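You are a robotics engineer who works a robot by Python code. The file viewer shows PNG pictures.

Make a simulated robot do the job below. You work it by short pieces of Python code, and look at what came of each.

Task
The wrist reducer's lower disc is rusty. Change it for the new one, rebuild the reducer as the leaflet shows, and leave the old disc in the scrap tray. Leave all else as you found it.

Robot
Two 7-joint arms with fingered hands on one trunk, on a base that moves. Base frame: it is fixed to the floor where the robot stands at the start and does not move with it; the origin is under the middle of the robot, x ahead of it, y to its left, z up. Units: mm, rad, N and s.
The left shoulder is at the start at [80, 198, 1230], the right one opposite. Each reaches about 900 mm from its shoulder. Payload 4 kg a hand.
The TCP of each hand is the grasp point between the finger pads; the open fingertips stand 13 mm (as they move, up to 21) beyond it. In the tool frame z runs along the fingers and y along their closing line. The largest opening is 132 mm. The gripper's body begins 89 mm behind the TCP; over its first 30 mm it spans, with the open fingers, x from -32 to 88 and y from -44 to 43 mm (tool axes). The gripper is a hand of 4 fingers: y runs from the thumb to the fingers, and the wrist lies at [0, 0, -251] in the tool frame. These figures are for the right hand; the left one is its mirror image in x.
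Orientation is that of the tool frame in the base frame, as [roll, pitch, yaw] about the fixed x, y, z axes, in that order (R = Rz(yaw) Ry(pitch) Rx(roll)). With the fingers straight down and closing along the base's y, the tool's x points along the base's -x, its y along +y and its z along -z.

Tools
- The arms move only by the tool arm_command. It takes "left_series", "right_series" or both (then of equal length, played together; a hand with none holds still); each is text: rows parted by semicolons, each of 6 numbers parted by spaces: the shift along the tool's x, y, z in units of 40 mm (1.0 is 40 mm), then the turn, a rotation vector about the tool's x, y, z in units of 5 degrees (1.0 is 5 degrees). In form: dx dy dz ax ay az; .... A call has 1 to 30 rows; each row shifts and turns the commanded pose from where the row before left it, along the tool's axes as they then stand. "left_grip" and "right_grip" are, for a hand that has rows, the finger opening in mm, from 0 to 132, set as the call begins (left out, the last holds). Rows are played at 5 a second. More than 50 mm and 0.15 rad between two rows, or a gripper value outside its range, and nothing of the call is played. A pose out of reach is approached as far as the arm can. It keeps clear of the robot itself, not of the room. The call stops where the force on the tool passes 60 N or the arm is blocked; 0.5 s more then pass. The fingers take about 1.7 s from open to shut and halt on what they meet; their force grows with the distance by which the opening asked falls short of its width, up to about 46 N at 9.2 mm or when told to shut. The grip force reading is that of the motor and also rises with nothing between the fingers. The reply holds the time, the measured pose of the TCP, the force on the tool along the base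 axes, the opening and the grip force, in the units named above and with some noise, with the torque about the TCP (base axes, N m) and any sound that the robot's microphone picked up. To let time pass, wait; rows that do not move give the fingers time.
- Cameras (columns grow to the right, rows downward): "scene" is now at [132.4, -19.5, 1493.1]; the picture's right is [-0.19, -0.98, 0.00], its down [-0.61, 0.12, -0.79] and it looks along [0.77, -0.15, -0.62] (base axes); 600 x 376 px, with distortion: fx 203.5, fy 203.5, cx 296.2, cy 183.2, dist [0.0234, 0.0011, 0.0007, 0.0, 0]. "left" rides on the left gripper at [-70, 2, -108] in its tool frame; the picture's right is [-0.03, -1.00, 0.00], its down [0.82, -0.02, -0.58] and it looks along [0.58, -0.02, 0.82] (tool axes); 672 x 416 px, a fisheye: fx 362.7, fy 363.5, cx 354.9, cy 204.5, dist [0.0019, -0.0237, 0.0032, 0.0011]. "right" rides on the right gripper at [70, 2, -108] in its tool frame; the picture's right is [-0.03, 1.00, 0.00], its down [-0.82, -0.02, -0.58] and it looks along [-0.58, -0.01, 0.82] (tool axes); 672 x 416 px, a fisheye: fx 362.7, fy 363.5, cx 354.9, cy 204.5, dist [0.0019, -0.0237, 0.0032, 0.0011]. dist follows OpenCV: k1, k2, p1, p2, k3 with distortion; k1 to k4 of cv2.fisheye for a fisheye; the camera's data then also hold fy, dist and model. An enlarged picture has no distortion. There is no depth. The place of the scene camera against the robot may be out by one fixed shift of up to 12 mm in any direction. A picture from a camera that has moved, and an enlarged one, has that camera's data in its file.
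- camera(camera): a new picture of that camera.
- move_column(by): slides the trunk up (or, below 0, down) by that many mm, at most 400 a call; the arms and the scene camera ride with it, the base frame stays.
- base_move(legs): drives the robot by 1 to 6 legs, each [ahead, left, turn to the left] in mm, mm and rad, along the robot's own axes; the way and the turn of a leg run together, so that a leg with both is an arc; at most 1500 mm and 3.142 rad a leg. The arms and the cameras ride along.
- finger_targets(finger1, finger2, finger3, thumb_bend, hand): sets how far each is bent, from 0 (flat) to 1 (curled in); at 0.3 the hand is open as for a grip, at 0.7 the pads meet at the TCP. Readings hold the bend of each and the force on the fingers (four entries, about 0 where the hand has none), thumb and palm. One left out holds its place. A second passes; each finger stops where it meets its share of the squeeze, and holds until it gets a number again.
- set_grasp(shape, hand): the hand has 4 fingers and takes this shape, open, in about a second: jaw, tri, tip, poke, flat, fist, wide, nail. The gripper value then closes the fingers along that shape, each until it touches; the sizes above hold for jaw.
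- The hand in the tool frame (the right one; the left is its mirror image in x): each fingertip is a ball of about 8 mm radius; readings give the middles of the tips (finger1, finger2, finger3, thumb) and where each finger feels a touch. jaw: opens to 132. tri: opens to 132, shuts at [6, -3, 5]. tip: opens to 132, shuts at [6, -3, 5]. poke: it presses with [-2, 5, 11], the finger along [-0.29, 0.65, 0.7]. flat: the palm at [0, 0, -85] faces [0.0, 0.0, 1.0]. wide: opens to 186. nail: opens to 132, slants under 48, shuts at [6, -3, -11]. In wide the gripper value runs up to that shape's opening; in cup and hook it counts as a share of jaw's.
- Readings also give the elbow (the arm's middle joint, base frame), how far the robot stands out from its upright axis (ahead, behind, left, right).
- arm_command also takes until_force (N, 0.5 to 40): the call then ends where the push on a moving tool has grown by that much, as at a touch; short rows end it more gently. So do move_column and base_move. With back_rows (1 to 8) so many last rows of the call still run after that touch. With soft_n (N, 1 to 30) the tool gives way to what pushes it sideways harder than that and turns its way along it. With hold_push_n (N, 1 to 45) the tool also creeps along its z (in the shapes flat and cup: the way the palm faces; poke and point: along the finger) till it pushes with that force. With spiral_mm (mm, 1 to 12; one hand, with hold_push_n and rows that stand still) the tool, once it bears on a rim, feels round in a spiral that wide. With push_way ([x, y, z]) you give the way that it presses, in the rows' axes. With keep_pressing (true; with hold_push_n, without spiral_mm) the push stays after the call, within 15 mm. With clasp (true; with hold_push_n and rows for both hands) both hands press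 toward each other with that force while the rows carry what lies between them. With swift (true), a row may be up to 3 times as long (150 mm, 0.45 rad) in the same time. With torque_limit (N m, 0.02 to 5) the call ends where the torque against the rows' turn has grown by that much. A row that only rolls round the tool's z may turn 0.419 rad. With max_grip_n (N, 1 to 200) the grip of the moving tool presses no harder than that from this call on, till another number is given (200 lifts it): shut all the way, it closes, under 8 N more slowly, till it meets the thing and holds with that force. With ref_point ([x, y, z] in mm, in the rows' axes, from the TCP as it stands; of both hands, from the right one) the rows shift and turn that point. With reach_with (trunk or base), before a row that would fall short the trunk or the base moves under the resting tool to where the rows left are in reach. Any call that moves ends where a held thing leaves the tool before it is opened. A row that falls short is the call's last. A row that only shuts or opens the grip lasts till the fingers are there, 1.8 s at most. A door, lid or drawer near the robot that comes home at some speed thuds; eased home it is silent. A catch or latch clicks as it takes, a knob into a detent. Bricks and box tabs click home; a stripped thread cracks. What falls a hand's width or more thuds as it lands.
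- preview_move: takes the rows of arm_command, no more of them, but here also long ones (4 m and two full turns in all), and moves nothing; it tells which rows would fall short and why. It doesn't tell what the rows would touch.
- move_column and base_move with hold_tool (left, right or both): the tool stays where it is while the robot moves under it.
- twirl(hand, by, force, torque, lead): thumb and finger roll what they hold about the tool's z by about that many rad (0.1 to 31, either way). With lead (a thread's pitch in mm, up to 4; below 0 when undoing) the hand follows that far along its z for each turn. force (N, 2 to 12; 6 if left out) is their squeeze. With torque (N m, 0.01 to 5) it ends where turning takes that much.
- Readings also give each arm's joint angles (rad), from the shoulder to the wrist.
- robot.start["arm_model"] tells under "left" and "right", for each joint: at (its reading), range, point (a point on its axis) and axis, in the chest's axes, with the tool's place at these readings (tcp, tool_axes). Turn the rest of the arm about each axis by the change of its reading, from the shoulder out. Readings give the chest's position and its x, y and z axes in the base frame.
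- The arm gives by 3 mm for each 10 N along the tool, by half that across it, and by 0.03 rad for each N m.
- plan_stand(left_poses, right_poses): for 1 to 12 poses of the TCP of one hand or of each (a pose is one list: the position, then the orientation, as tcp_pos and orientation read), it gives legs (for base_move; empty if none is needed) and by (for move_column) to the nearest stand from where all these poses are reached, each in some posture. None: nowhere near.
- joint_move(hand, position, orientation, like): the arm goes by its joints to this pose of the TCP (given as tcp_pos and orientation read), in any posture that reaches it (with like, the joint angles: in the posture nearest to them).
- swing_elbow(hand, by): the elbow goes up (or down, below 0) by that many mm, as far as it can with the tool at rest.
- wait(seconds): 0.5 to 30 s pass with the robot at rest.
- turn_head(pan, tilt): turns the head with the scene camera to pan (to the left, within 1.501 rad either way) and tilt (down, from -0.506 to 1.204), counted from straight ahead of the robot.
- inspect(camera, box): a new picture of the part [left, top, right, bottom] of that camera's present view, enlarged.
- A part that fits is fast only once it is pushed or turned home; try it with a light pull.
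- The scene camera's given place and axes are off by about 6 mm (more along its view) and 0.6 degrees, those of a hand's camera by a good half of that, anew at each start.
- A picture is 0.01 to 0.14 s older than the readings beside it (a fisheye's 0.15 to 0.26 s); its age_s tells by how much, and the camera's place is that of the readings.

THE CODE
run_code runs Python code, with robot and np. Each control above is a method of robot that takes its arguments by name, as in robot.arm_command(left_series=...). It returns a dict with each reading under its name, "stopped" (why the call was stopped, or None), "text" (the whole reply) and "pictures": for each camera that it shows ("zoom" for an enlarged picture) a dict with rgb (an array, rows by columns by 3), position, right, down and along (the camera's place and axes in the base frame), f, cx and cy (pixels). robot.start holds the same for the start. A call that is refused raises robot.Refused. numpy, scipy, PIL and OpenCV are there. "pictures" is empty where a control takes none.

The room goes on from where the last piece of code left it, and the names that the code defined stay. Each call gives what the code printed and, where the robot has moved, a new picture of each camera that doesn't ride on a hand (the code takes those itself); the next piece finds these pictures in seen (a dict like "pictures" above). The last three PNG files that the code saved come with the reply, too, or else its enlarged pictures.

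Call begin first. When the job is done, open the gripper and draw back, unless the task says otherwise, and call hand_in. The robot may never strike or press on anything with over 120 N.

Request:
begin()

```text
The code runs in /workdir/runs/start0.
time: 0.0
left_tcp_pos: [581.5, 220.8, 953.3]
left_orientation: [-3.142, 0.0, 3.14]
left_ft_force: [0.5, 0.2, 0.9]
left_moment: [0.01, -0.01, 0.0]
left_width: 132.1
left_finger_force: 0.1
left_shape: jaw
left_bend: [0.3, 0.3, 0.3, 0.3]
left_finger forces: [0.0, 0.0, 0.1, 0.1, 0.0, 0.0]
left_fingertips: [[-17.4, 73.7, 5.3], [18.4, 73.8, 4.7], [17.6, -74.6, 5.2], [-18.3, -74.0, 4.8]]
left_joint angles: [0.049, 0.258, 1.271, 0.527, 1.871, 2.834, -2.89]
left_elbow: [293.9, 206.7, 1097.1]
right_tcp_pos: [507.5, -283.1, 954.1]
right_orientation: [-3.141, 0.001, 3.141]
right_ft_force: [-1.2, -1.0, -0.4]
right_moment: [-0.01, -0.02, 0.0]
right_width: 131.8
right_finger_force: 0.0
right_shape: jaw
right_bend: [0.3, 0.3, 0.3, 0.3]
right_finger forces: [0.0, 0.0, 0.0, 0.0, 0.0, 0.0]
right_fingertips: [[18.2, 74.5, 5.0], [-17.6, 74.2, 5.4], [-18.1, -74.4, 4.5], [17.7, -73.7, 5.3]]
right_joint angles: [0.199, -0.131, 1.67, 0.525, 1.847, 2.861, 0.075]
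right_elbow: [222.1, -230.1, 1092.4]
trunk travel left (down, up): [-640.0, 200.0]
robot x, y, heading: [-3.4, 1.0, 0.001]
stands out: [676.0, 275.0, 305.0, 366.0]
chest position: [2.6, -1.0, 1230.9]
chest axes: [[1.0, 0.0, -0.0027], [0.0, 1.0, 0.0002], [0.0027, -0.0002, 1.0]]
head pan, tilt: [-0.194, 0.665]
at 0 s; pictures: scene
```

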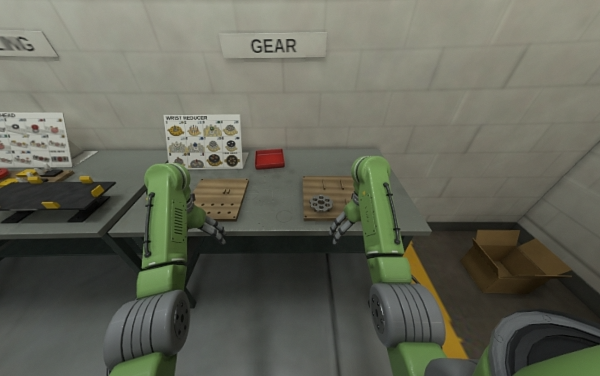

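```python
from PIL import Image
def sv(p,name):
    Image.fromarray(p['rgb']).save(name)
r=robot.inspect(camera='scene',box=[155,108,255,174]); sv(r['pictures']['zoom'],'a.png')
print({k:v for k,v in r['pictures']['zoom'].items() if k!='rgb'}, r['pictures']['zoom']['rgb'].shape)
r=robot.inspect(camera='scene',box=[170,140,370,240]); sv(r['pictures']['zoom'],'b.png')
print(robot.start.keys())
print(robot.start['arm_model'])
```

```text
{'position': array([ 132.4,  -19.5, 1493.1]), 'right': array([-1.919e-01, -9.814e-01,  4.000e-04]), 'down': array([-0.6078,  0.1186, -0.7852]), 'along': array([ 0.7705, -0.1509, -0.6193]), 'f': 1165.4, 'cx': 817.2, 'cy': 429.2, 'age_s': 0.016} (377, 600, 3)
dict_keys(['stopped', 'text', 'time', 'left_tcp_pos', 'left_orientation', 'left_ft_force', 'left_moment', 'left_width', 'left_finger_force', 'left_shape', 'left_bend', 'left_finger forces', 'left_fingertips', 'left_joint angles', 'left_elbow', 'right_tcp_pos', 'right_orientation', 'right_ft_force', 'right_moment', 'right_width', 'right_finger_force', 'right_shape', 'right_bend', 'right_finger forces', 'right_fingertips', 'right_joint angles', 'right_elbow', 'trunk travel left (down, up)', 'robot x, y, heading', 'stands out', 'chest position', 'chest axes', 'head pan, tilt', 'pictures', 'arm_model'])
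{'left': {'at': [0.04904, 0.25848, 1.27095, 0.52674, 1.87187, 2.83424, -2.88957], 'range': [[-1.8675, 1.8675], [-1.15192, 2.16421], [-0.45379, 1.65806], [0.03491, 2.56563], [-2.86234, 2.86234], [-2.86234, 2.86234], [-3.00197, 3.00197]], 'point': [[76.5, 197.7, 100.4], [76.7, 197.7, 0.3], [120.0, 199.8, -161.9], [289.0, 208.1, -132.4], [392.0, 213.2, -118.5], [575.1, 222.2, -21.2], [575.4, 222.2, -91.2]], 'axis': [[-0.0027, 0.0002, 1.0], [0.0491, -0.9988, 0.0003], [0.0491, -0.9988, 0.0003], [0.0491, -0.9988, 0.0003], [-0.8822, -0.0435, -0.4689], [-0.8411, 0.2159, 0.4959], [-0.0049, 0.0006, 1.0]], 'slides': [False, False, False, False, False, False, False], 'tcp': [576.3, 222.0, -272.5], 'tool_axes': [[-1.0, -0.0004, -0.0049], [-0.0004, 1.0, -0.0006], [0.0049, -0.0006, -1.0]]}, 'right': {'at': [0.19949, -0.1316, 1.66958, 0.52534, 1.84603, 2.86147, 0.0754], 'range': [[-1.8675, 1.8675], [-1.15192, 2.16421], [-0.45379, 1.65806], [0.03491, 2.56563], [-2.86234, 2.86234], [-2.86234, 2.86234], [-3.00197, 3.00197]], 'point': [[76.5, -197.3, 100.4], [76.7, -197.3, 0.4], [55.6, -193.0, -166.2], [221.2, -226.5, -135.2], [322.2, -246.9, -120.5], [501.1, -283.1, -22.0], [501.5, -283.2, -91.9]], 'axis': [[0.0027, -0.0002, -1.0], [-0.1982, -0.9802, -0.0004], [-0.1982, -0.9802, -0.0004], [-0.1982, -0.9802, -0.0004], [0.8624, -0.1746, 0.4751], [0.8662, 0.0651, -0.4955], [0.0054, -0.0004, -1.0]], 'slides': [False, False, False, False, False, False, False], 'tcp': [502.4, -283.2, -273.3], 'tool_axes': [[-1.0, 0.0, -0.0054], [0.0, 1.0, -0.0004], [0.0054, -0.0004, -1.0]]}}
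at 0 s; pictures: a.png, b.png
```

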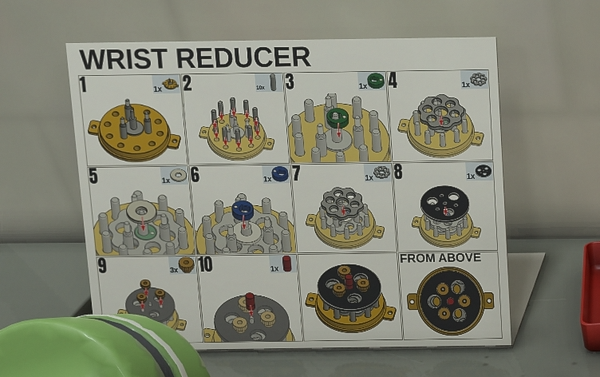

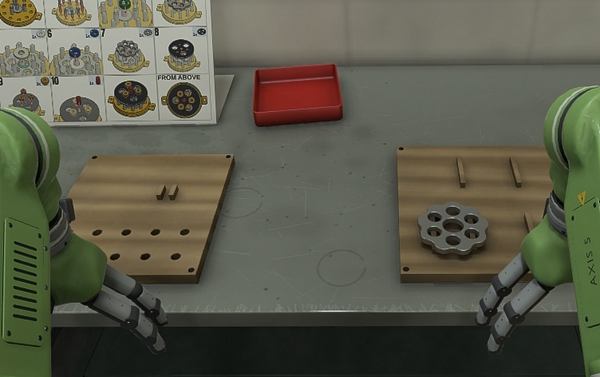

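```python
r=robot.camera(camera='left'); sv(r['pictures']['left'],'a.png')
print({k:v for k,v in r['pictures']['left'].items() if k!='rgb'})
r=robot.camera(camera='right'); sv(r['pictures']['right'],'b.png')
print({k:v for k,v in r['pictures']['right'].items() if k!='rgb'})
r=robot.inspect(camera='scene',box=[0,100,170,240]); sv(r['pictures']['zoom'],'c.png')
```

```text
{'position': array([ 650.6,  224.6, 1064.4]), 'right': array([ 2.500e-02, -9.997e-01,  5.000e-04]), 'down': array([-0.8161, -0.0201,  0.5775]), 'along': array([-0.5773, -0.0148, -0.8164]), 'f': 362.7, 'cx': 354.9, 'cy': 204.5, 'fy': 363.5, 'dist': array([ 0.0019, -0.0237,  0.0032,  0.0011]), 'model': 'fisheye', 'age_s': 0.232}
{'position': array([ 437.5, -281.4, 1062. ]), 'right': array([ 2.500e-02,  9.997e-01, -7.000e-04]), 'down': array([ 0.8164, -0.02  ,  0.5771]), 'along': array([ 0.577 , -0.015 , -0.8167]), 'f': 362.7, 'cx': 354.9, 'cy': 204.5, 'fy': 363.5, 'dist': array([ 0.0019, -0.0237,  0.0032,  0.0011]), 'model': 'fisheye', 'age_s': 0.253}
at 0 s; pictures: a.png, b.png, c.png
```

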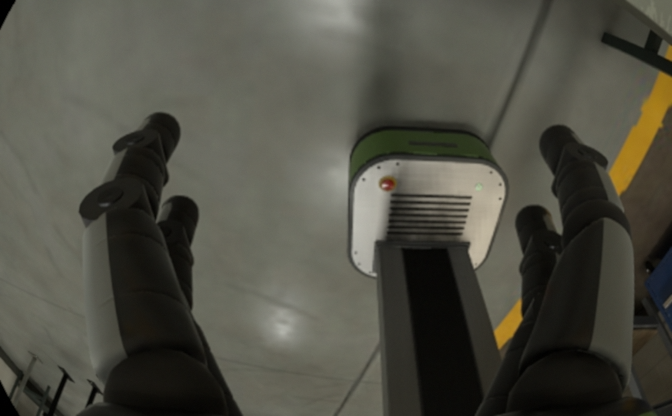

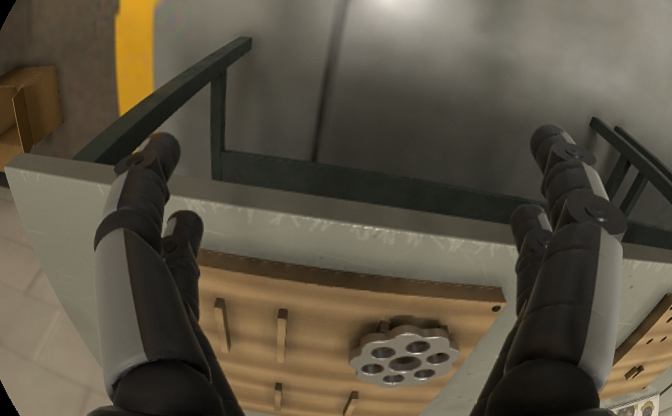

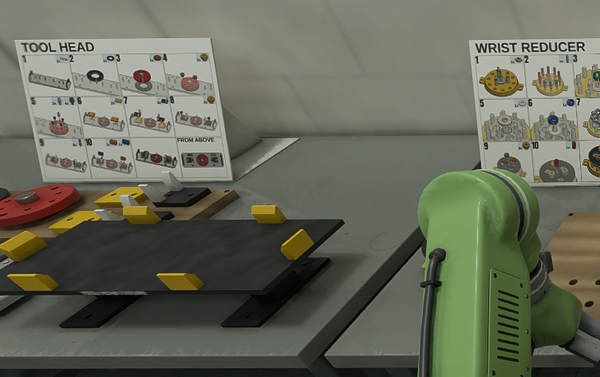

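```python
import cv2
from scipy.spatial.transform import Rotation as Rot
np.set_printoptions(precision=2,suppress=True,linewidth=160)
def ray(p,u,v):
    fx=p['f'];fy=p.get('fy',fx)
    K=np.array([[fx,0,p['cx']],[0,fy,p['cy']],[0,0,1.]])
    pt=np.array([[[u,v]]],float)
    if p.get('model')=='fisheye':
        x,y=cv2.fisheye.undistortPoints(pt,K,np.array(p['dist'],float))[0,0]
    elif 'dist' in p and p['dist'] is not None:
        x,y=cv2.undistortPoints(pt,K,np.array(p['dist'],float))[0,0]
    else:
        x,y=(u-p['cx'])/fx,(v-p['cy'])/fy
    d=x*np.array(p['right'])+y*np.array(p['down'])+np.array(p['along'])
    return np.array(p['position'],float),d/np.linalg.norm(d)
def onz(p,u,v,z):
    o,d=ray(p,u,v); return o+d*(z-o[2])/d[2]
def proj(p,P):
    P=np.atleast_2d(np.array(P,float))-np.array(p['position'])
    Q=np.stack([P@p['right'],P@p['down'],P@p['along']],1)
    fx=p['f'];fy=p.get('fy',fx)
    K=np.array([[fx,0,p['cx']],[0,fy,p['cy']],[0,0,1.]])
    if p.get('model')=='fisheye':
        return cv2.fisheye.projectPoints(Q[None],np.zeros(3),np.zeros(3),K,np.array(p['dist'],float))[0][0]
    D=np.array(p['dist'],float) if p.get('dist') is not None else np.zeros(5)
    return cv2.projectPoints(Q,np.zeros(3),np.zeros(3),K,D)[0][:,0]
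def tri(obs):
    A=np.zeros((3,3));b=np.zeros(3);rs=[]
    for p,u,v in obs:
        o,d=ray(p,u,v);M=np.eye(3)-np.outer(d,d);A+=M;b+=M@o;rs.append((o,M))
    X=np.linalg.solve(A,b)
    return X,[round(float(np.linalg.norm(M@(X-o))),2) for o,M in rs]
sc=robot.start['pictures']['scene']
print({k:v for k,v in sc.items() if k!='rgb'})
pr=robot.camera(camera='right')['pictures']['right']
zz=robot.inspect(camera='scene',box=[170,140,370,240])['pictures']['zoom']
print(tri([(zz,452,225),(pr,405,363)]))
print(tri([(zz,405,269),(pr,496,308)]))
X,_=tri([(zz,405,269),(pr,496,308)])
for n,uv in dict(lb_fr=(191,270),lb_br=(229,157),lb_bl=(94,158),tray=(297,105),edge=(300,311)).items(): print(n,onz(zz,*uv,X[2]))
```

```text
{'position': array([ 132.4,  -19.5, 1493.1]), 'right': array([-0.19, -0.98,  0.  ]), 'down': array([-0.61,  0.12, -0.79]), 'along': array([ 0.77, -0.15, -0.62]), 'f': 203.5, 'cx': 296.2, 'cy': 183.2, 'fy': 203.5, 'dist': array([0.02, 0.  , 0.  , 0.  , 0.  ]), 'model': 'radial', 'age_s': 0.016}
(array([ 729.07, -243.27,  896.16]), [0.83, 0.83])
(array([ 680.  , -164.61,  876.01]), [1.44, 1.44])
lb_fr [731.33 117.74 876.01]
lb_br [975.96  66.4  876.01]
lb_bl [1015.92  285.62  876.01]
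tray [1114.57  -58.81  876.01]
edge [634.9  -19.02 876.01]
at 0 s; pictures: 008_zoom.png
```

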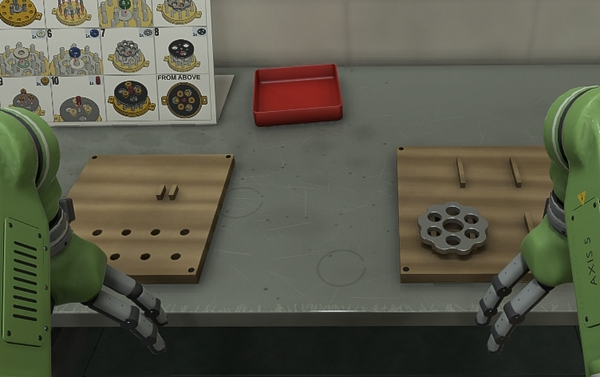

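```python
S={'r':robot.start}
def upd(r):
    if 'left_tcp_pos' in r: S['r']=r
    return r
def pose(h,r=None):
    r=r or S['r']
    return np.array(r[h+'_tcp_pos'],float),Rot.from_euler('xyz',r[h+'_orientation']).as_matrix()
def Rdown(yaw):
    # fingers down; tool x along heading 'yaw' (deg) in base
    a=np.radians(yaw); x=np.array([np.cos(a),np.sin(a),0]); z=np.array([0,0,-1.]); return np.stack([x,np.cross(z,x),z],1)
def mkrows(p0,R0,p1,R1,step=30,astep=6.5,n=None):
    rv=Rot.from_matrix(R0.T@R1).as_rotvec()
    if n is None: n=int(max(1,np.ceil(np.linalg.norm(p1-p0)/step),np.ceil(np.degrees(np.linalg.norm(rv))/astep)))
    rows=[];R=R0.copy()
    for i in range(n):
        d=R.T@(p1-p0)/n
        rows.append(list(d/40)+list(np.degrees(rv/n)/5))
        R=R@Rot.from_rotvec(rv/n).as_matrix()
    return rows
def fmt(rows): return '; '.join(' '.join('%.5f'%x for x in r) for r in rows)
def brief(h,r=None):
    r=r or S['r']
    p,R=pose(h,r)
    print(h,'p',p,'yaw %.1f'%np.degrees(np.arctan2(R[1,0],R[0,0])),'z',R[:,2].round(3),'F',r[h+'_ft_force'],'M',r[h+'_moment'],'w',r[h+'_width'],'gf',r[h+'_finger_force'],'stop',r.get('stopped'))
def cmd(h,rows,grip=None,**kw):
    a={h+'_series':fmt(rows)}
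    if grip is not None: a[h+'_grip']=grip
    return upd(robot.arm_command(**a,**kw))
def go(h,p=None,R=None,grip=None,step=30,astep=6.5,quiet=False,**kw):
    p0,R0=pose(h)
    p=p0 if p is None else np.array(p,float); R=R0 if R is None else R
    rows=mkrows(p0,R0,p,R,step,astep)
    for i in range(0,len(rows),30):
        r=cmd(h,rows[i:i+30],grip,**kw)
        if r['stopped']: break
    if not quiet: brief(h)
    return r
r=go('left',[560,240,1050]); print(r['text'])
go('right',[500,-300,1050])
r=go('left',[400,430,1050])
r=go('right',[330,-470,1050])
```

```text
left p [ 562.2  238.7 1042.2] yaw -179.9 z [ 0.01 -0.   -1.  ] F [0.3, -0.4, 0.2] M [0.01, 0.0, 0.0] w 132.1 gf 0.0 stop None
time: 1.9
left_tcp_pos: [562.2, 238.7, 1042.2]
left_orientation: [-3.139, 0.008, -3.14]
left_ft_force: [0.3, -0.4, 0.2]
left_moment: [0.01, 0.0, 0.0]
left_width: 132.1
left_finger_force: 0.0
left_shape: jaw
left_bend: [0.3, 0.3, 0.3, 0.3]
left_finger forces: [0.1, 0.0, 0.0, 0.0, 0.0, 0.0]
left_fingertips: [[-17.4, 73.7, 5.3], [18.4, 73.8, 4.7], [17.6, -74.6, 5.2], [-18.3, -74.0, 4.8]]
left_joint angles: [0.087, 0.297, 1.632, 0.145, 1.84, 2.871, -2.962]
left_elbow: [272.2, 212.0, 1180.6]
left hand out of reach, approached as far as the arm can: row 4 (row 4: joint 3, 4, 6 at its end (1 is at the shoulder); short by 10.0 mm and 0.0 rad)
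right_tcp_pos: [507.8, -283.0, 954.3]
right_orientation: [-3.141, -0.001, 3.141]
right_ft_force: [-0.1, 0.2, 0.1]
right_moment: [0.01, -0.03, -0.01]
right_width: 131.8
right_finger_force: 0.1
right_shape: jaw
right_bend: [0.3, 0.3, 0.3, 0.3]
right_finger forces: [0.0, 0.1, 0.1, 0.1, 0.0, 0.0]
right_fingertips: [[18.2, 74.5, 5.0], [-17.6, 74.2, 5.4], [-18.1, -74.4, 4.5], [17.7, -73.7, 5.3]]
right_joint angles: [0.199, -0.147, 1.597, 0.604, 1.874, 2.831, 0.105]
right_elbow: [222.5, -226.8, 1097.2]
left joints allow a turn about the tool's z of: [0.0, -5.934]
trunk travel left (down, up): [-640.0, 200.0]
robot x, y, heading: [-3.4, 1.0, 0.001]
stands out: [656.0, 275.0, 322.0, 366.0]
chest position: [3.9, -1.0, 1247.4]
chest axes: [[1.0, 0.0, -0.0027], [0.0, 1.0, 0.0001], [0.0027, -0.0001, 1.0]]
head pan, tilt: [-0.194, 0.665]
right p [ 505.9 -286.5  971.7] yaw 180.0 z [-0. -0. -1.] F [0.3, 0.8, -0.2] M [-0.01, 0.02, -0.02] w 131.8 gf 0.1 stop None
left p [ 555.8  247.7 1041.5] yaw -179.9 z [ 0.01 -0.   -1.  ] F [0.1, 0.8, 0.2] M [-0.03, 0.02, -0.03] w 132.1 gf 0.0 stop None
right p [ 505.8 -286.9  970.8] yaw 180.0 z [-0. -0. -1.] F [-0.1, -1.0, 0.8] M [-0.03, 0.01, -0.01] w 131.8 gf 0.1 stop None
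at 4 s; pictures: scene
```

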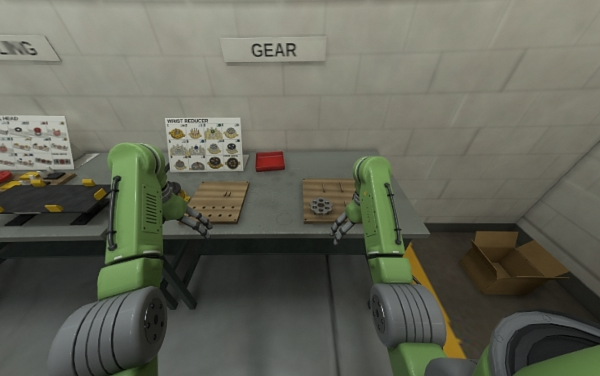

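```python
print(r['text'])
r=upd(robot.move_column(by=170)); print(r['text'])
```

```text
time: 3.8
left_tcp_pos: [557.0, 246.2, 1041.9]
left_orientation: [-3.139, 0.008, -3.14]
left_ft_force: [0.4, 0.1, -1.3]
left_moment: [0.01, 0.01, 0.04]
left_width: 132.1
left_finger_force: 0.0
left_shape: jaw
left_bend: [0.3, 0.3, 0.3, 0.3]
left_finger forces: [0.1, 0.0, 0.0, 0.0, 0.1, 0.0]
left_fingertips: [[-17.4, 73.7, 5.3], [18.4, 73.8, 4.7], [17.6, -74.6, 5.2], [-18.3, -74.0, 4.8]]
left_joint angles: [0.106, 0.269, 1.67, 0.134, 1.841, 2.869, -2.979]
left_elbow: [269.5, 217.0, 1180.6]
right_tcp_pos: [505.8, -286.9, 970.8]
right_orientation: [-3.141, -0.001, 3.141]
right_ft_force: [-0.1, -1.0, 0.8]
right_moment: [-0.03, 0.01, -0.01]
right_width: 131.8
right_finger_force: 0.1
right_shape: jaw
right_bend: [0.3, 0.3, 0.3, 0.3]
right_finger forces: [0.0, 0.0, 0.0, 0.1, 0.0, 0.1]
right_fingertips: [[18.2, 74.5, 5.0], [-17.6, 74.2, 5.4], [-18.1, -74.4, 4.5], [17.7, -73.7, 5.3]]
right_joint angles: [0.208, -0.136, 1.672, 0.527, 1.845, 2.862, 0.066]
right_elbow: [222.8, -227.2, 1109.6]
right hand out of reach, approached as far as the arm can: row 1 (row 1: joint 3, 6 at its end (1 is at the shoulder); short by 29.0 mm and 0.0 rad)
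right joints allow a turn about the tool's z of: [2.793, -2.967]
trunk travel left (down, up): [-657.0, 183.0]
robot x, y, heading: [-3.4, 1.0, 0.001]
stands out: [650.0, 275.0, 330.0, 370.0]
chest position: [3.6, -0.4, 1247.0]
chest axes: [[1.0, 0.0, -0.0028], [0.0, 1.0, 0.0003], [0.0028, -0.0003, 1.0]]
head pan, tilt: [-0.194, 0.665]
time: 6.4
left_tcp_pos: [556.9, 246.0, 1212.6]
left_orientation: [-3.141, 0.006, -3.14]
left_ft_force: [0.5, -0.4, -0.2]
left_moment: [0.03, 0.02, -0.02]
left_width: 132.1
left_finger_force: 0.0
left_shape: jaw
left_bend: [0.3, 0.3, 0.3, 0.3]
left_finger forces: [0.0, 0.0, 0.1, 0.0, 0.0, 0.1]
left_fingertips: [[-17.4, 73.7, 5.3], [18.4, 73.8, 4.7], [17.6, -74.6, 5.2], [-18.3, -74.0, 4.8]]
left_joint angles: [0.105, 0.283, 1.684, 0.099, 1.862, 2.845, -2.957]
left_elbow: [266.7, 216.3, 1348.7]
right_tcp_pos: [505.5, -285.9, 1139.5]
right_orientation: [-3.14, 0.002, 3.141]
right_ft_force: [0.3, 0.0, -0.2]
right_moment: [-0.02, -0.02, -0.01]
right_width: 131.8
right_finger_force: 0.1
right_shape: jaw
right_bend: [0.3, 0.3, 0.3, 0.3]
right_finger forces: [0.0, 0.0, 0.1, 0.1, 0.1, 0.0]
right_fingertips: [[18.2, 74.5, 5.0], [-17.6, 74.2, 5.4], [-18.1, -74.4, 4.5], [17.7, -73.7, 5.3]]
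right_joint angles: [0.206, -0.14, 1.684, 0.517, 1.857, 2.85, 0.08]
right_elbow: [223.5, -225.1, 1280.3]
trunk travel left (down, up): [-827.0, 13.0]
robot x, y, heading: [-3.4, 1.0, 0.001]
stands out: [650.0, 275.0, 330.0, 369.0]
chest position: [3.9, -0.0, 1416.0]
chest axes: [[1.0, 0.0, -0.0026], [0.0, 1.0, 0.0001], [0.0026, -0.0001, 1.0]]
head pan, tilt: [-0.194, 0.665]
at 6 s; pictures: scene
```

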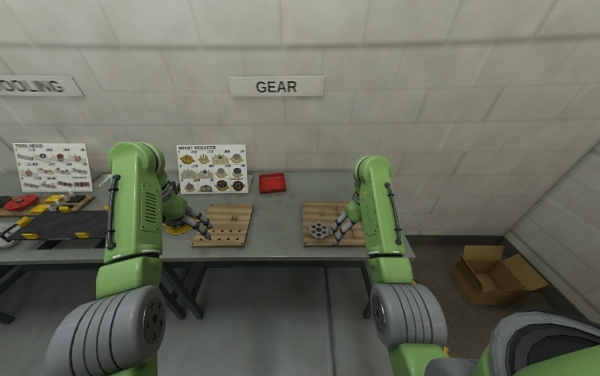

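```python
r=go('left',[480,330,1020]); print([l for l in r['text'].split('\n') if 'reach' in l or 'allow' in l])
r=go('right',[420,-380,1020]); print([l for l in r['text'].split('\n') if 'reach' in l or 'allow' in l])
z1=robot.inspect(camera='scene',box=[150,180,260,250])['pictures']['zoom']; sv(z1,'a.png')
z2=robot.inspect(camera='scene',box=[290,185,390,255])['pictures']['zoom']; sv(z2,'b.png')
```

```text
left p [ 480.   330.8 1018.6] yaw -179.9 z [ 0.01 -0.   -1.  ] F [-0.6, 0.7, -0.3] M [-0.04, 0.0, 0.01] w 132.1 gf 0.0 stop None
["left joints allow a turn about the tool's z of: [0.349, -6.109]"]
right p [ 419.5 -378.7 1021.8] yaw 180.0 z [ 0. -0. -1.] F [-0.3, 0.0, 0.6] M [0.0, 0.05, -0.01] w 131.8 gf 0.0 stop None
["right joints allow a turn about the tool's z of: [3.142, -3.142]"]
at 10 s; pictures: scene, a.png, b.png
```

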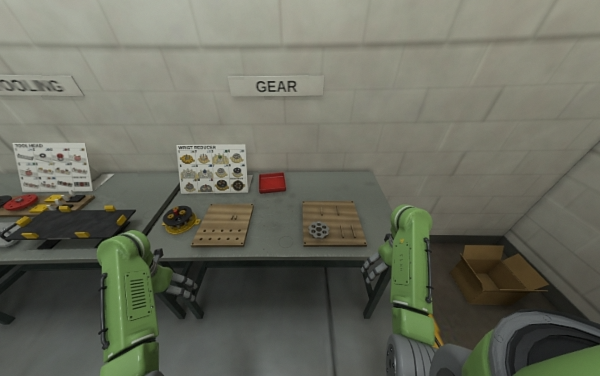

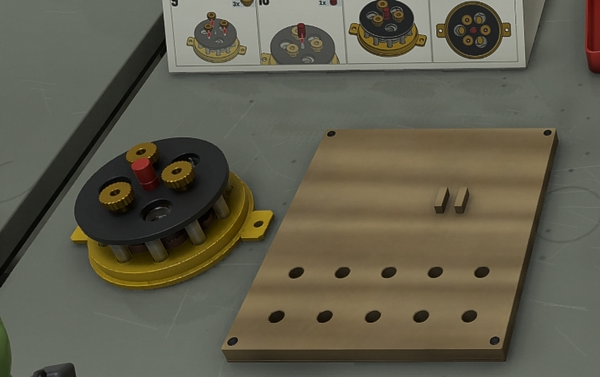

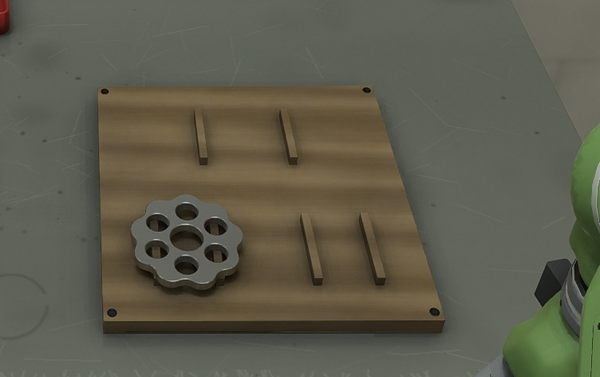

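```python
for n,uv in dict(red=(143,166),nut1=(115,193),nut2=(177,173),nut3=(141,152)).items(): print(n,onz(z1,*uv,925))
for n,uv in dict(fl=(232,341),fr=(495,341),br=(547,132),bl=(331,133),rails=(451,201),h1=(276,316),h5=(469,316),h6=(296,272)).items(): print(n,onz(z1,*uv,876))
for n,uv in dict(fl=(111,312),fr=(434,311),br=(366,90),bl=(104,91),r1=(202,138),r2=(288,138),r3=(311,248),r4=(372,248)).items(): print(n,onz(z2,*uv,876))
sc=seen['scene']
for uv in [(200,258),(300,257),(380,256),(272,183),(179,193),(247,192)]: print(uv,onz(sc,*uv,860))
print(robot.inspect(camera='scene',box=[172,140,252,196])['pictures']['zoom']['f'])
```

```text
red [960.51 436.34 925.  ]
nut1 [928.88 452.67 925.  ]
nut2 [944.75 402.77 925.  ]
nut3 [980.61 443.01 925.  ]
fl [779.05 337.62 876.  ]
fr [735.89 116.68 876.  ]
br [986.31  66.98 876.  ]
bl [1027.77  286.97  876.  ]
rails [907.26 160.65 876.  ]
h1 [798.86 304.94 876.  ]
h5 [766.51 139.32 876.  ]
h6 [845.89 295.11 876.  ]
fl [ 682.37 -167.75  876.  ]
fr [ 630.19 -440.08  876.  ]
br [ 899.81 -493.7   876.  ]
bl [ 951.3  -222.07  876.  ]
r1 [ 865.68 -303.73  876.  ]
r2 [ 849.11 -388.56  876.  ]
r3 [ 714.24 -361.02  876.  ]
r4 [ 703.63 -415.3   876.  ]
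(200, 258) [708.04 297.79 860.  ]
(300, 257) [ 626.61 -133.61  860.  ]
(380, 256) [ 564.92 -482.79  860.  ]
(272, 183) [1179.63  -64.82  860.  ]
(179, 193) [1189.85  496.8   860.  ]
(247, 192) [1119.82   94.36  860.  ]
1370.5
at 10 s; pictures: 021_zoom.png
```

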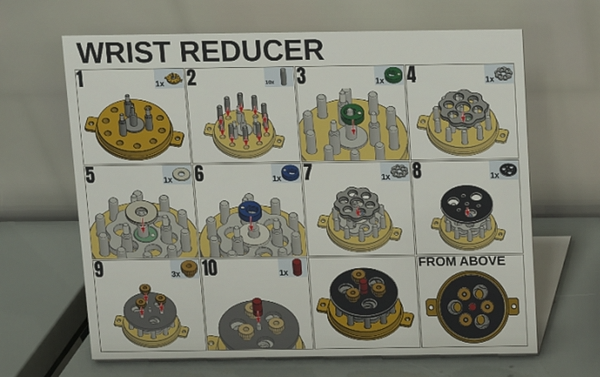

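```python
def notes(r): 
    L=[l for l in r['text'].split('\n') if not any(l.startswith(k) for k in ['time','left_','right_','trunk','robot x','stands','chest','head pan'])]
    print(L)
go('left',[440,330,1080]); go('right',[420,-330,1080])
r=upd(robot.base_move(legs=[[0,0,-0.194],[290,450,0]])); print(r['text'])
r=upd(robot.turn_head(pan=0,tilt=0.85))
```

```text
left p [ 443.7  329.4 1074.1] yaw -179.9 z [ 0.01 -0.   -1.  ] F [-0.7, -0.2, -0.5] M [-0.04, -0.02, 0.0] w 132.1 gf 0.1 stop None
right p [ 419.2 -331.8 1078. ] yaw 180.0 z [ 0. -0. -1.] F [-0.2, -0.9, 0.1] M [0.02, 0.02, -0.01] w 131.8 gf 0.0 stop None
time: 17.0
left_tcp_pos: [865.5, 625.3, 1072.7]
left_orientation: [-3.14, 0.007, 2.952]
left_ft_force: [0.0, 1.0, -0.5]
left_moment: [0.03, 0.03, 0.01]
left_width: 132.1
left_finger_force: 0.0
left_shape: jaw
left_bend: [0.3, 0.3, 0.3, 0.3]
left_finger forces: [0.0, 0.0, 0.0, 0.0, 0.0, 0.0]
left_fingertips: [[-17.4, 73.7, 5.3], [18.4, 73.8, 4.7], [17.6, -74.6, 5.2], [-18.3, -74.0, 4.8]]
left_joint angles: [0.353, -0.492, 1.679, 0.803, 2.065, 2.62, -3.004]
left_elbow: [573.6, 577.8, 1231.8]
right_tcp_pos: [717.3, -20.3, 1078.2]
right_orientation: [-3.141, 0.001, 2.951]
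right_ft_force: [-0.6, 0.5, 0.4]
right_moment: [-0.04, -0.04, 0.03]
right_width: 131.8
right_finger_force: 0.0
right_shape: jaw
right_bend: [0.3, 0.3, 0.3, 0.3]
right_finger forces: [0.0, 0.0, 0.0, 0.0, 0.0, 0.1]
right_fingertips: [[18.2, 74.5, 5.0], [-17.6, 74.2, 5.4], [-18.1, -74.4, 4.5], [17.7, -73.7, 5.3]]
right_joint angles: [0.379, -0.578, 1.667, 0.951, 1.927, 2.773, -0.023]
right_elbow: [471.3, 132.5, 1224.2]
trunk travel left (down, up): [-821.0, 19.0]
robot x, y, heading: [369.0, 381.4, -0.191]
stands out: [538.0, 275.0, 414.0, 414.0]
chest position: [370.9, 383.6, 1410.4]
chest axes: [[0.9821, -0.1885, -0.0021], [0.1885, 0.9821, -0.0006], [0.0021, 0.0002, 1.0]]
head pan, tilt: [-0.194, 0.665]
at 18 s; pictures: scene
```

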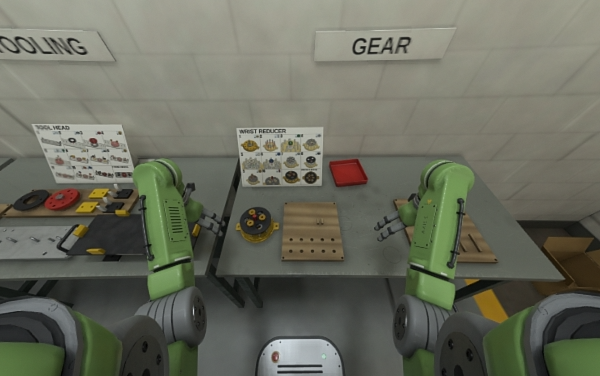

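```python
A0=-0.193; A0d=np.degrees(A0)
RB=Rot.from_euler('z',A0).as_matrix()
def B(u,v,z): return RB@np.array([u,v,z],float)
def Bi(p): return RB.T@np.array(p,float)
def Rh(h,yaw=0,tilt=0):
    # yaw(deg, bench frame, left positive) = direction in which the hand camera looks; tilt = fingers lean that way
    R=Rdown(180 if h=='right' else 0)
    return RB@Rot.from_euler('z',yaw,degrees=True).as_matrix()@Rot.from_euler('y',-tilt,degrees=True).as_matrix()@R
def brief(h,r=None):
    r=r or S['r']
    p,R=pose(h,r); Rb=RB.T@R; x=Rb[:,0]*(-1 if h=='right' else 1)
    print(h,'uvz',Bi(p),'yaw %.1f'%np.degrees(np.arctan2(x[1],x[0])),'z',Rb[:,2].round(3),'F',RB.T@np.array(r[h+'_ft_force']),'M',RB.T@np.array(r[h+'_moment']),'w',r[h+'_width'],'gf',r[h+'_finger_force'],'stop',r.get('stopped'))
    L=[l for l in r['text'].split('\n') if not any(l.startswith(k) for k in ['time','left_','right_','trunk travel','robot x','stands','chest','head pan']) and 'joints allow' not in l]
    if L: print('   ',L)
brief('left'); brief('right')
go('left',B(760,700,1060),quiet=False)
r=cmd('left',[[0,0,0,0,0,-3]]*12); brief('left'); print(r['left_joint angles'])
go('left',B(850,560,1080),Rh('left',0,35)); print(S['r']['left_joint angles'])
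def cam(h,name=None,rot=False):
    p=upd(robot.camera(camera=h))['pictures'][h]
    if name: Image.fromarray(p['rgb'][::-1,::-1] if rot else p['rgb']).save(name)
    return p
pl=cam('left','a.png')
```

```text
left uvz [ 730.63  778.59 1072.5 ] yaw -179.8 z [ 0.01 -0.   -1.  ] F [-0.82  0.04 -0.5 ] M [-0.01 -0.    0.01] w 132.1 gf 0.0 stop None
right uvz [ 708.27  117.22 1078.7 ] yaw 0.1 z [ 0. -0. -1.] F [ 0.19 -0.47 -0.2 ] M [-0.    0.01 -0.02] w 131.8 gf 0.1 stop None
left uvz [ 759.34  699.43 1061.4 ] yaw -179.7 z [ 0.01  0.   -1.  ] F [-0.47 -0.19  0.2 ] M [ 0.02  0.01 -0.03] w 132.1 gf 0.1 stop None
left uvz [ 760.94  700.15 1059.5 ] yaw 0.3 z [ 0.   -0.01 -1.  ] F [ 0.72 -0.57 -1.  ] M [-0.   -0.04  0.  ] w 132.1 gf 0.0 stop None
[0.14, -0.353, 1.368, 1.007, 1.981, 2.719, 0.271]
left uvz [ 847.99  560.76 1079.9 ] yaw -0.1 z [ 0.57  0.   -0.82] F [-0.53  0.61 -0.2 ] M [0.04 0.03 0.  ] w 132.1 gf 0.1 stop None
[-0.248, -0.262, 0.815, 1.639, 2.37, 1.939, 1.138]
at 24 s; pictures: scene, a.png
```

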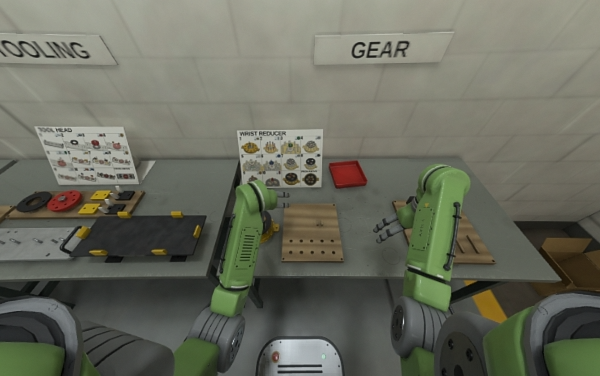

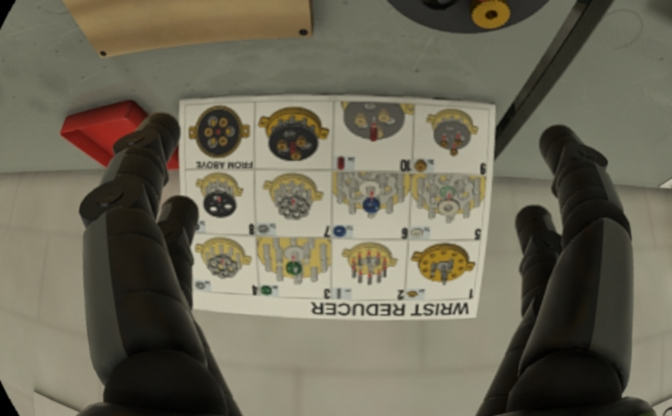

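```python
def zoom(h,box,name=None,rot=False):
    p=upd(robot.inspect(camera=h,box=[int(round(b)) for b in box]))['pictures']['zoom']
    if name: Image.fromarray(p['rgb'][::-1,::-1] if rot else p['rgb']).save(name)
    return p
go('left',B(900,520,1070),Rh('left',0,35))
pl=cam('left','a.png')
```

```text
left uvz [ 901.13  519.28 1069.4 ] yaw -0.1 z [ 0.57  0.01 -0.82] F [-0.82  0.04  0.1 ] M [ 0.02  0.02 -0.02] w 132.1 gf 0.1 stop None
at 25 s; pictures: scene, a.png
```

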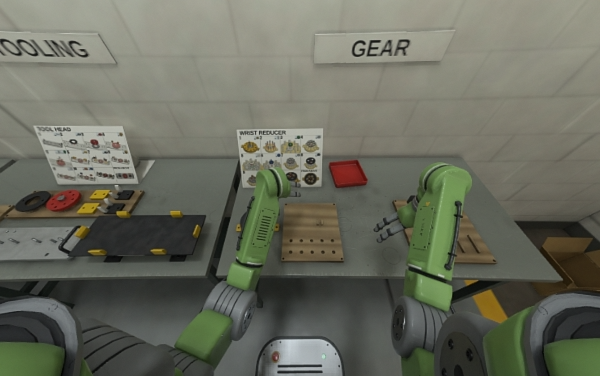

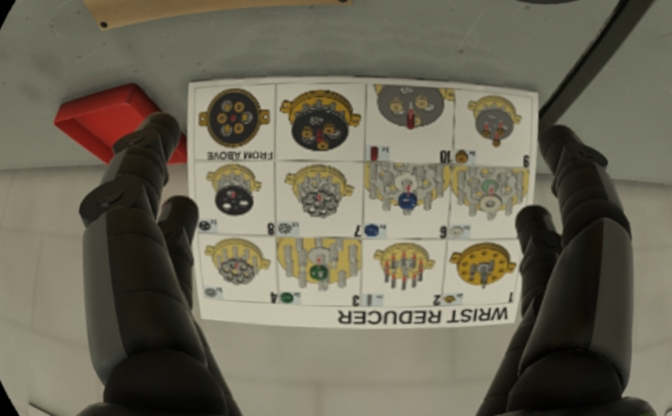

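```python
def tile(ims,cols,name):
    h=max(i.shape[0] for i in ims);w=max(i.shape[1] for i in ims)
    rows=(len(ims)+cols-1)//cols
    o=np.zeros((rows*h,cols*w,3),np.uint8)
    for k,i in enumerate(ims): o[k//cols*h:k//cols*h+i.shape[0],k%cols*w:k%cols*w+i.shape[1]]=i
    Image.fromarray(o).save(name)
for nm,(t,b) in zip('abc',[(232,312),(158,242),(80,168)]):
    ims=[]
    for cx in [485,405,320,236]:
        cy=(t+b)/2
        ims.append(zoom('left',[cx-60,cy-42,cx+60,cy+42])['rgb'][::-1,::-1])
    tile(ims,2,nm+'.png')
```

```text
at 25 s; pictures: a.png, b.png, c.png
```

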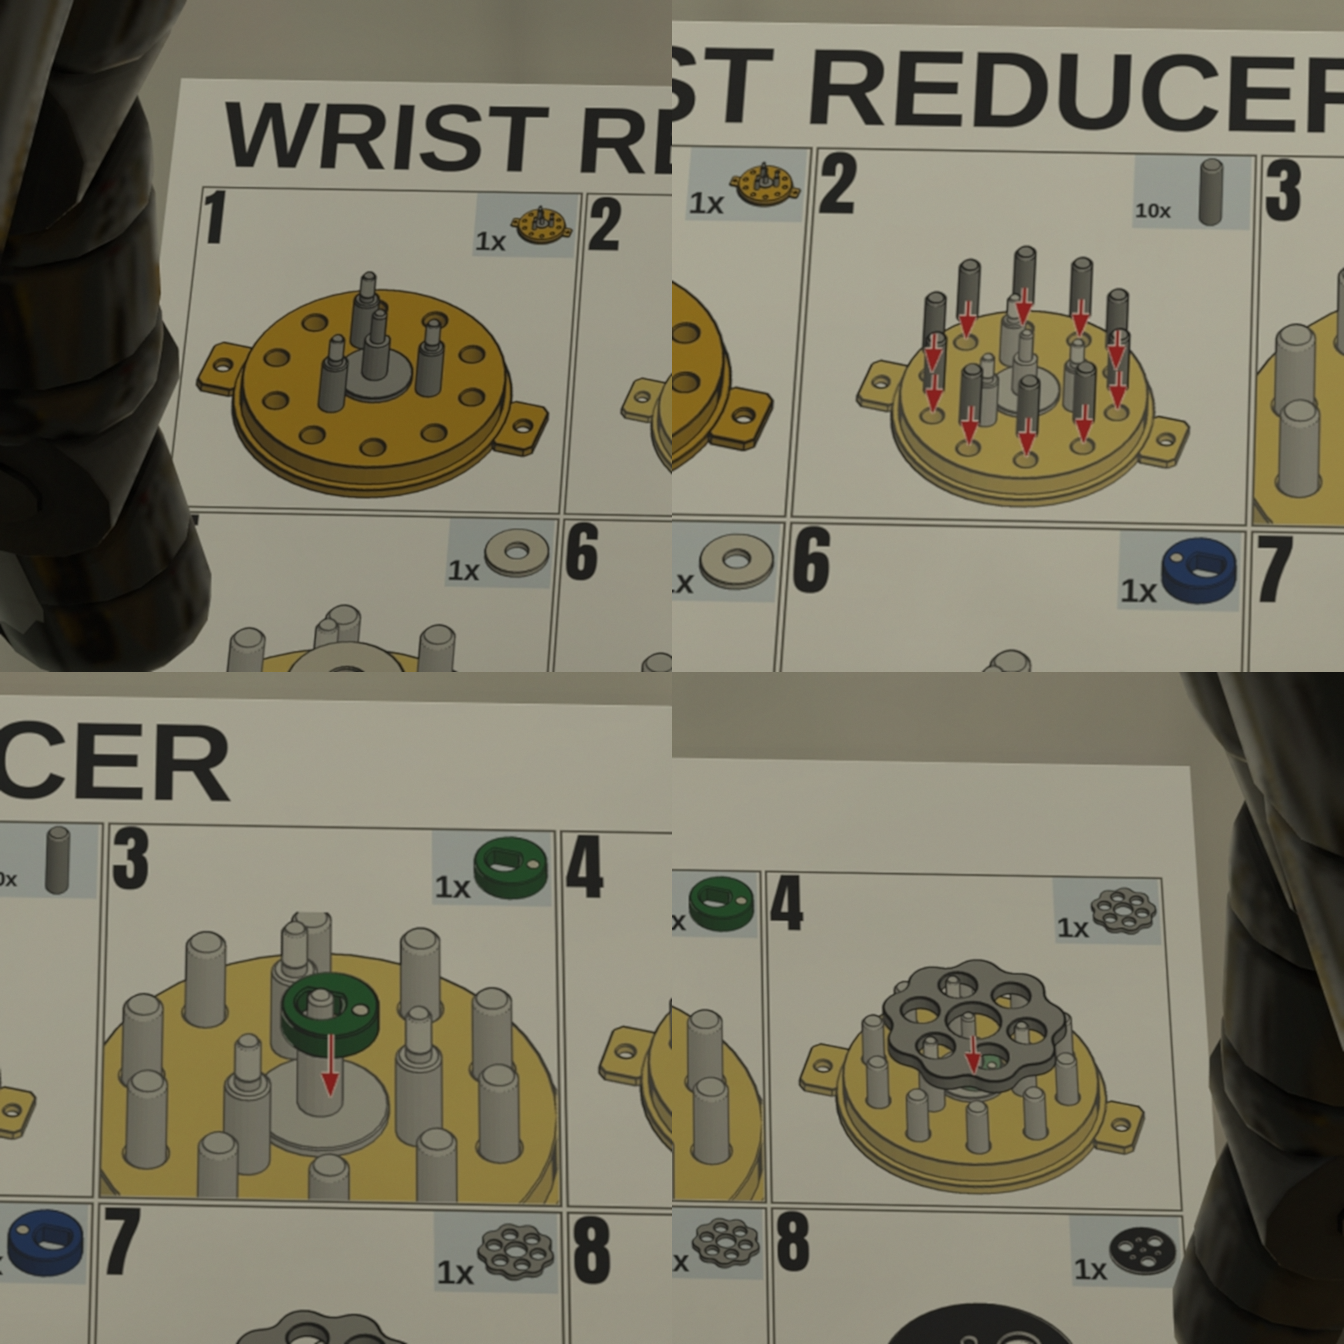

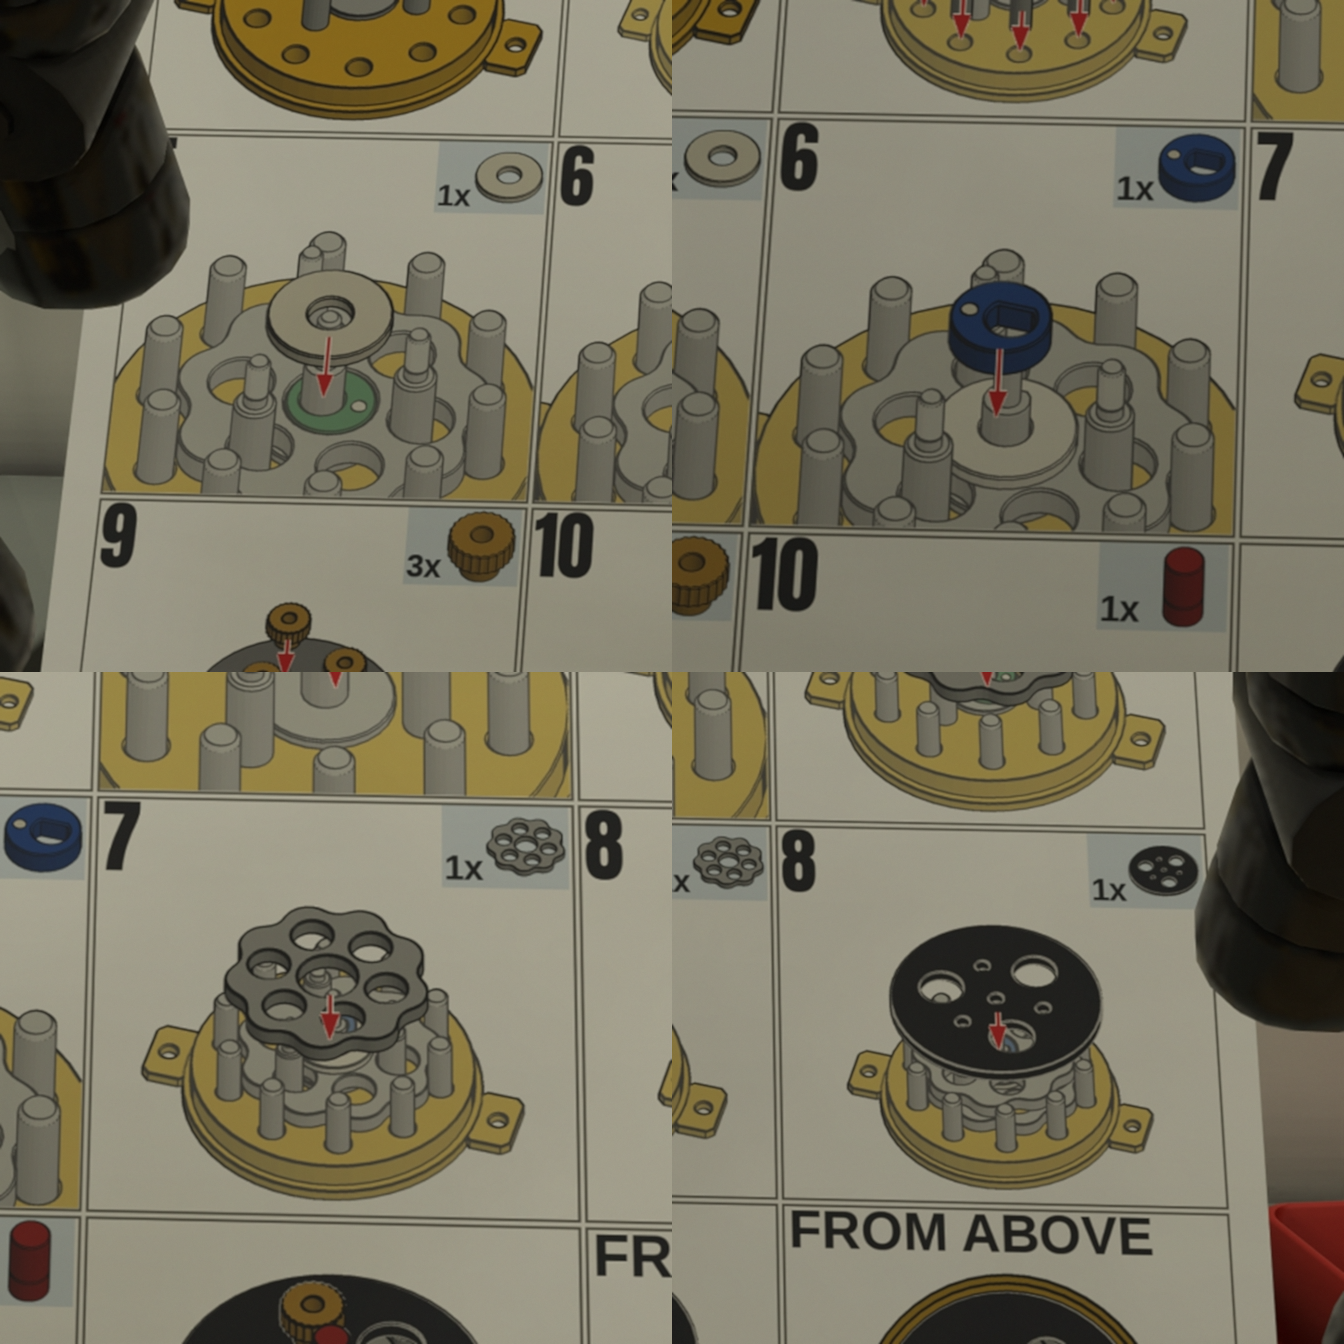

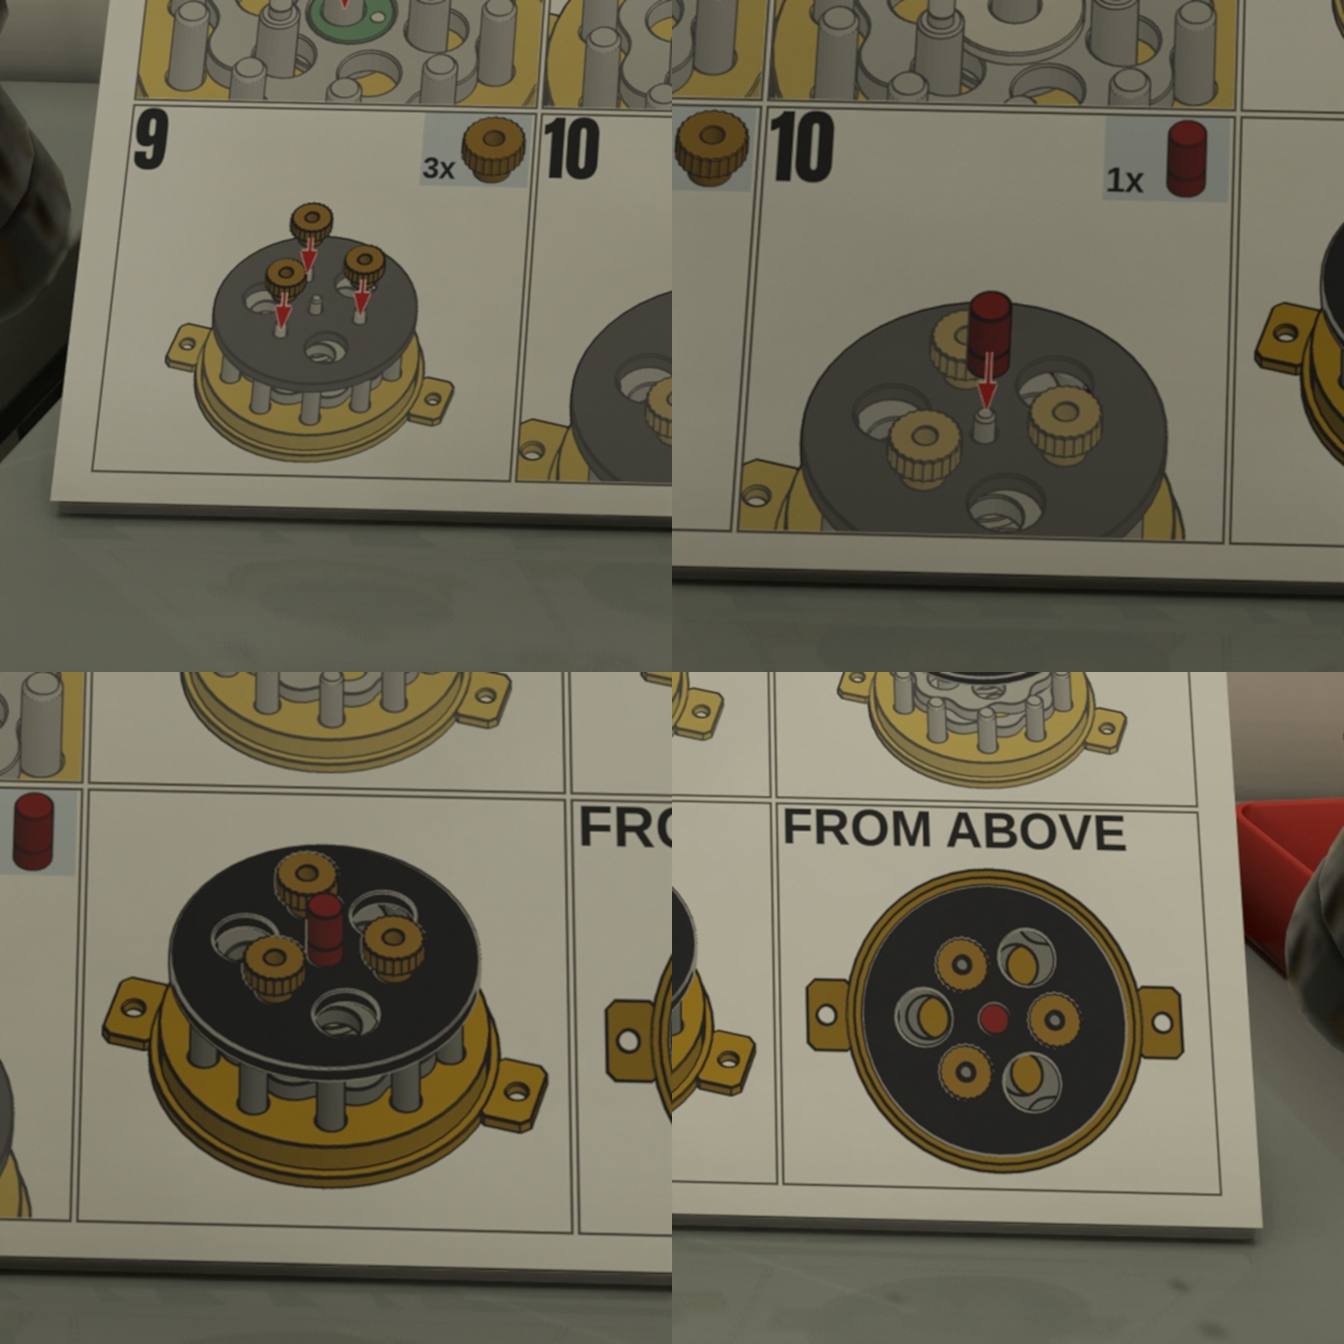

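```python
def zat(h,P,half,name=None,rot=False,asp=1.0):
    p=cam(h); u,v=proj(p,P)[0]
    H,W=p['rgb'].shape[:2]
    l,t,r_,b=u-half,v-half*asp,u+half,v+half*asp
    if l<0: r_-=l;l=0
    if t<0: b-=t;t=0
    if r_>W: l-=r_-W;r_=W
    if b>H: t-=b-H;b=H
    return zoom(h,[l,t,r_,b],name,rot)
go('left',B(810,600,1060),Rh('left',0,0))
go('left',B(810,600,1000),Rh('left',0,0))
pl=cam('left','a.png')
zA=zat('left',B(850,600,915),130,'b.png')
print({k:v for k,v in zA.items() if k!='rgb'},zA['rgb'].shape)
```

```text
left uvz [ 809.12  602.17 1061.7 ] yaw -0.3 z [ 0.01 -0.01 -1.  ] F [ 0.1  -0.49  0.1 ] M [-0.    0.01 -0.03] w 132.1 gf 0.1 stop None
left uvz [810.28 598.32 999.6 ] yaw -0.4 z [-0. -0. -1.] F [0.2  0.04 0.3 ] M [ 0.05 -0.02  0.  ] w 132.1 gf 0.1 stop None
{'position': array([ 840. ,  445.1, 1108.5]), 'right': array([ 0.17,  0.98, -0.  ]), 'down': array([ 0.81, -0.14,  0.58]), 'along': array([ 0.57, -0.1 , -0.82]), 'f': 829.6, 'cx': 332.7, 'cy': 428.5, 'age_s': 0.203} (672, 672, 3)
at 28 s; pictures: scene, a.png, b.png
```

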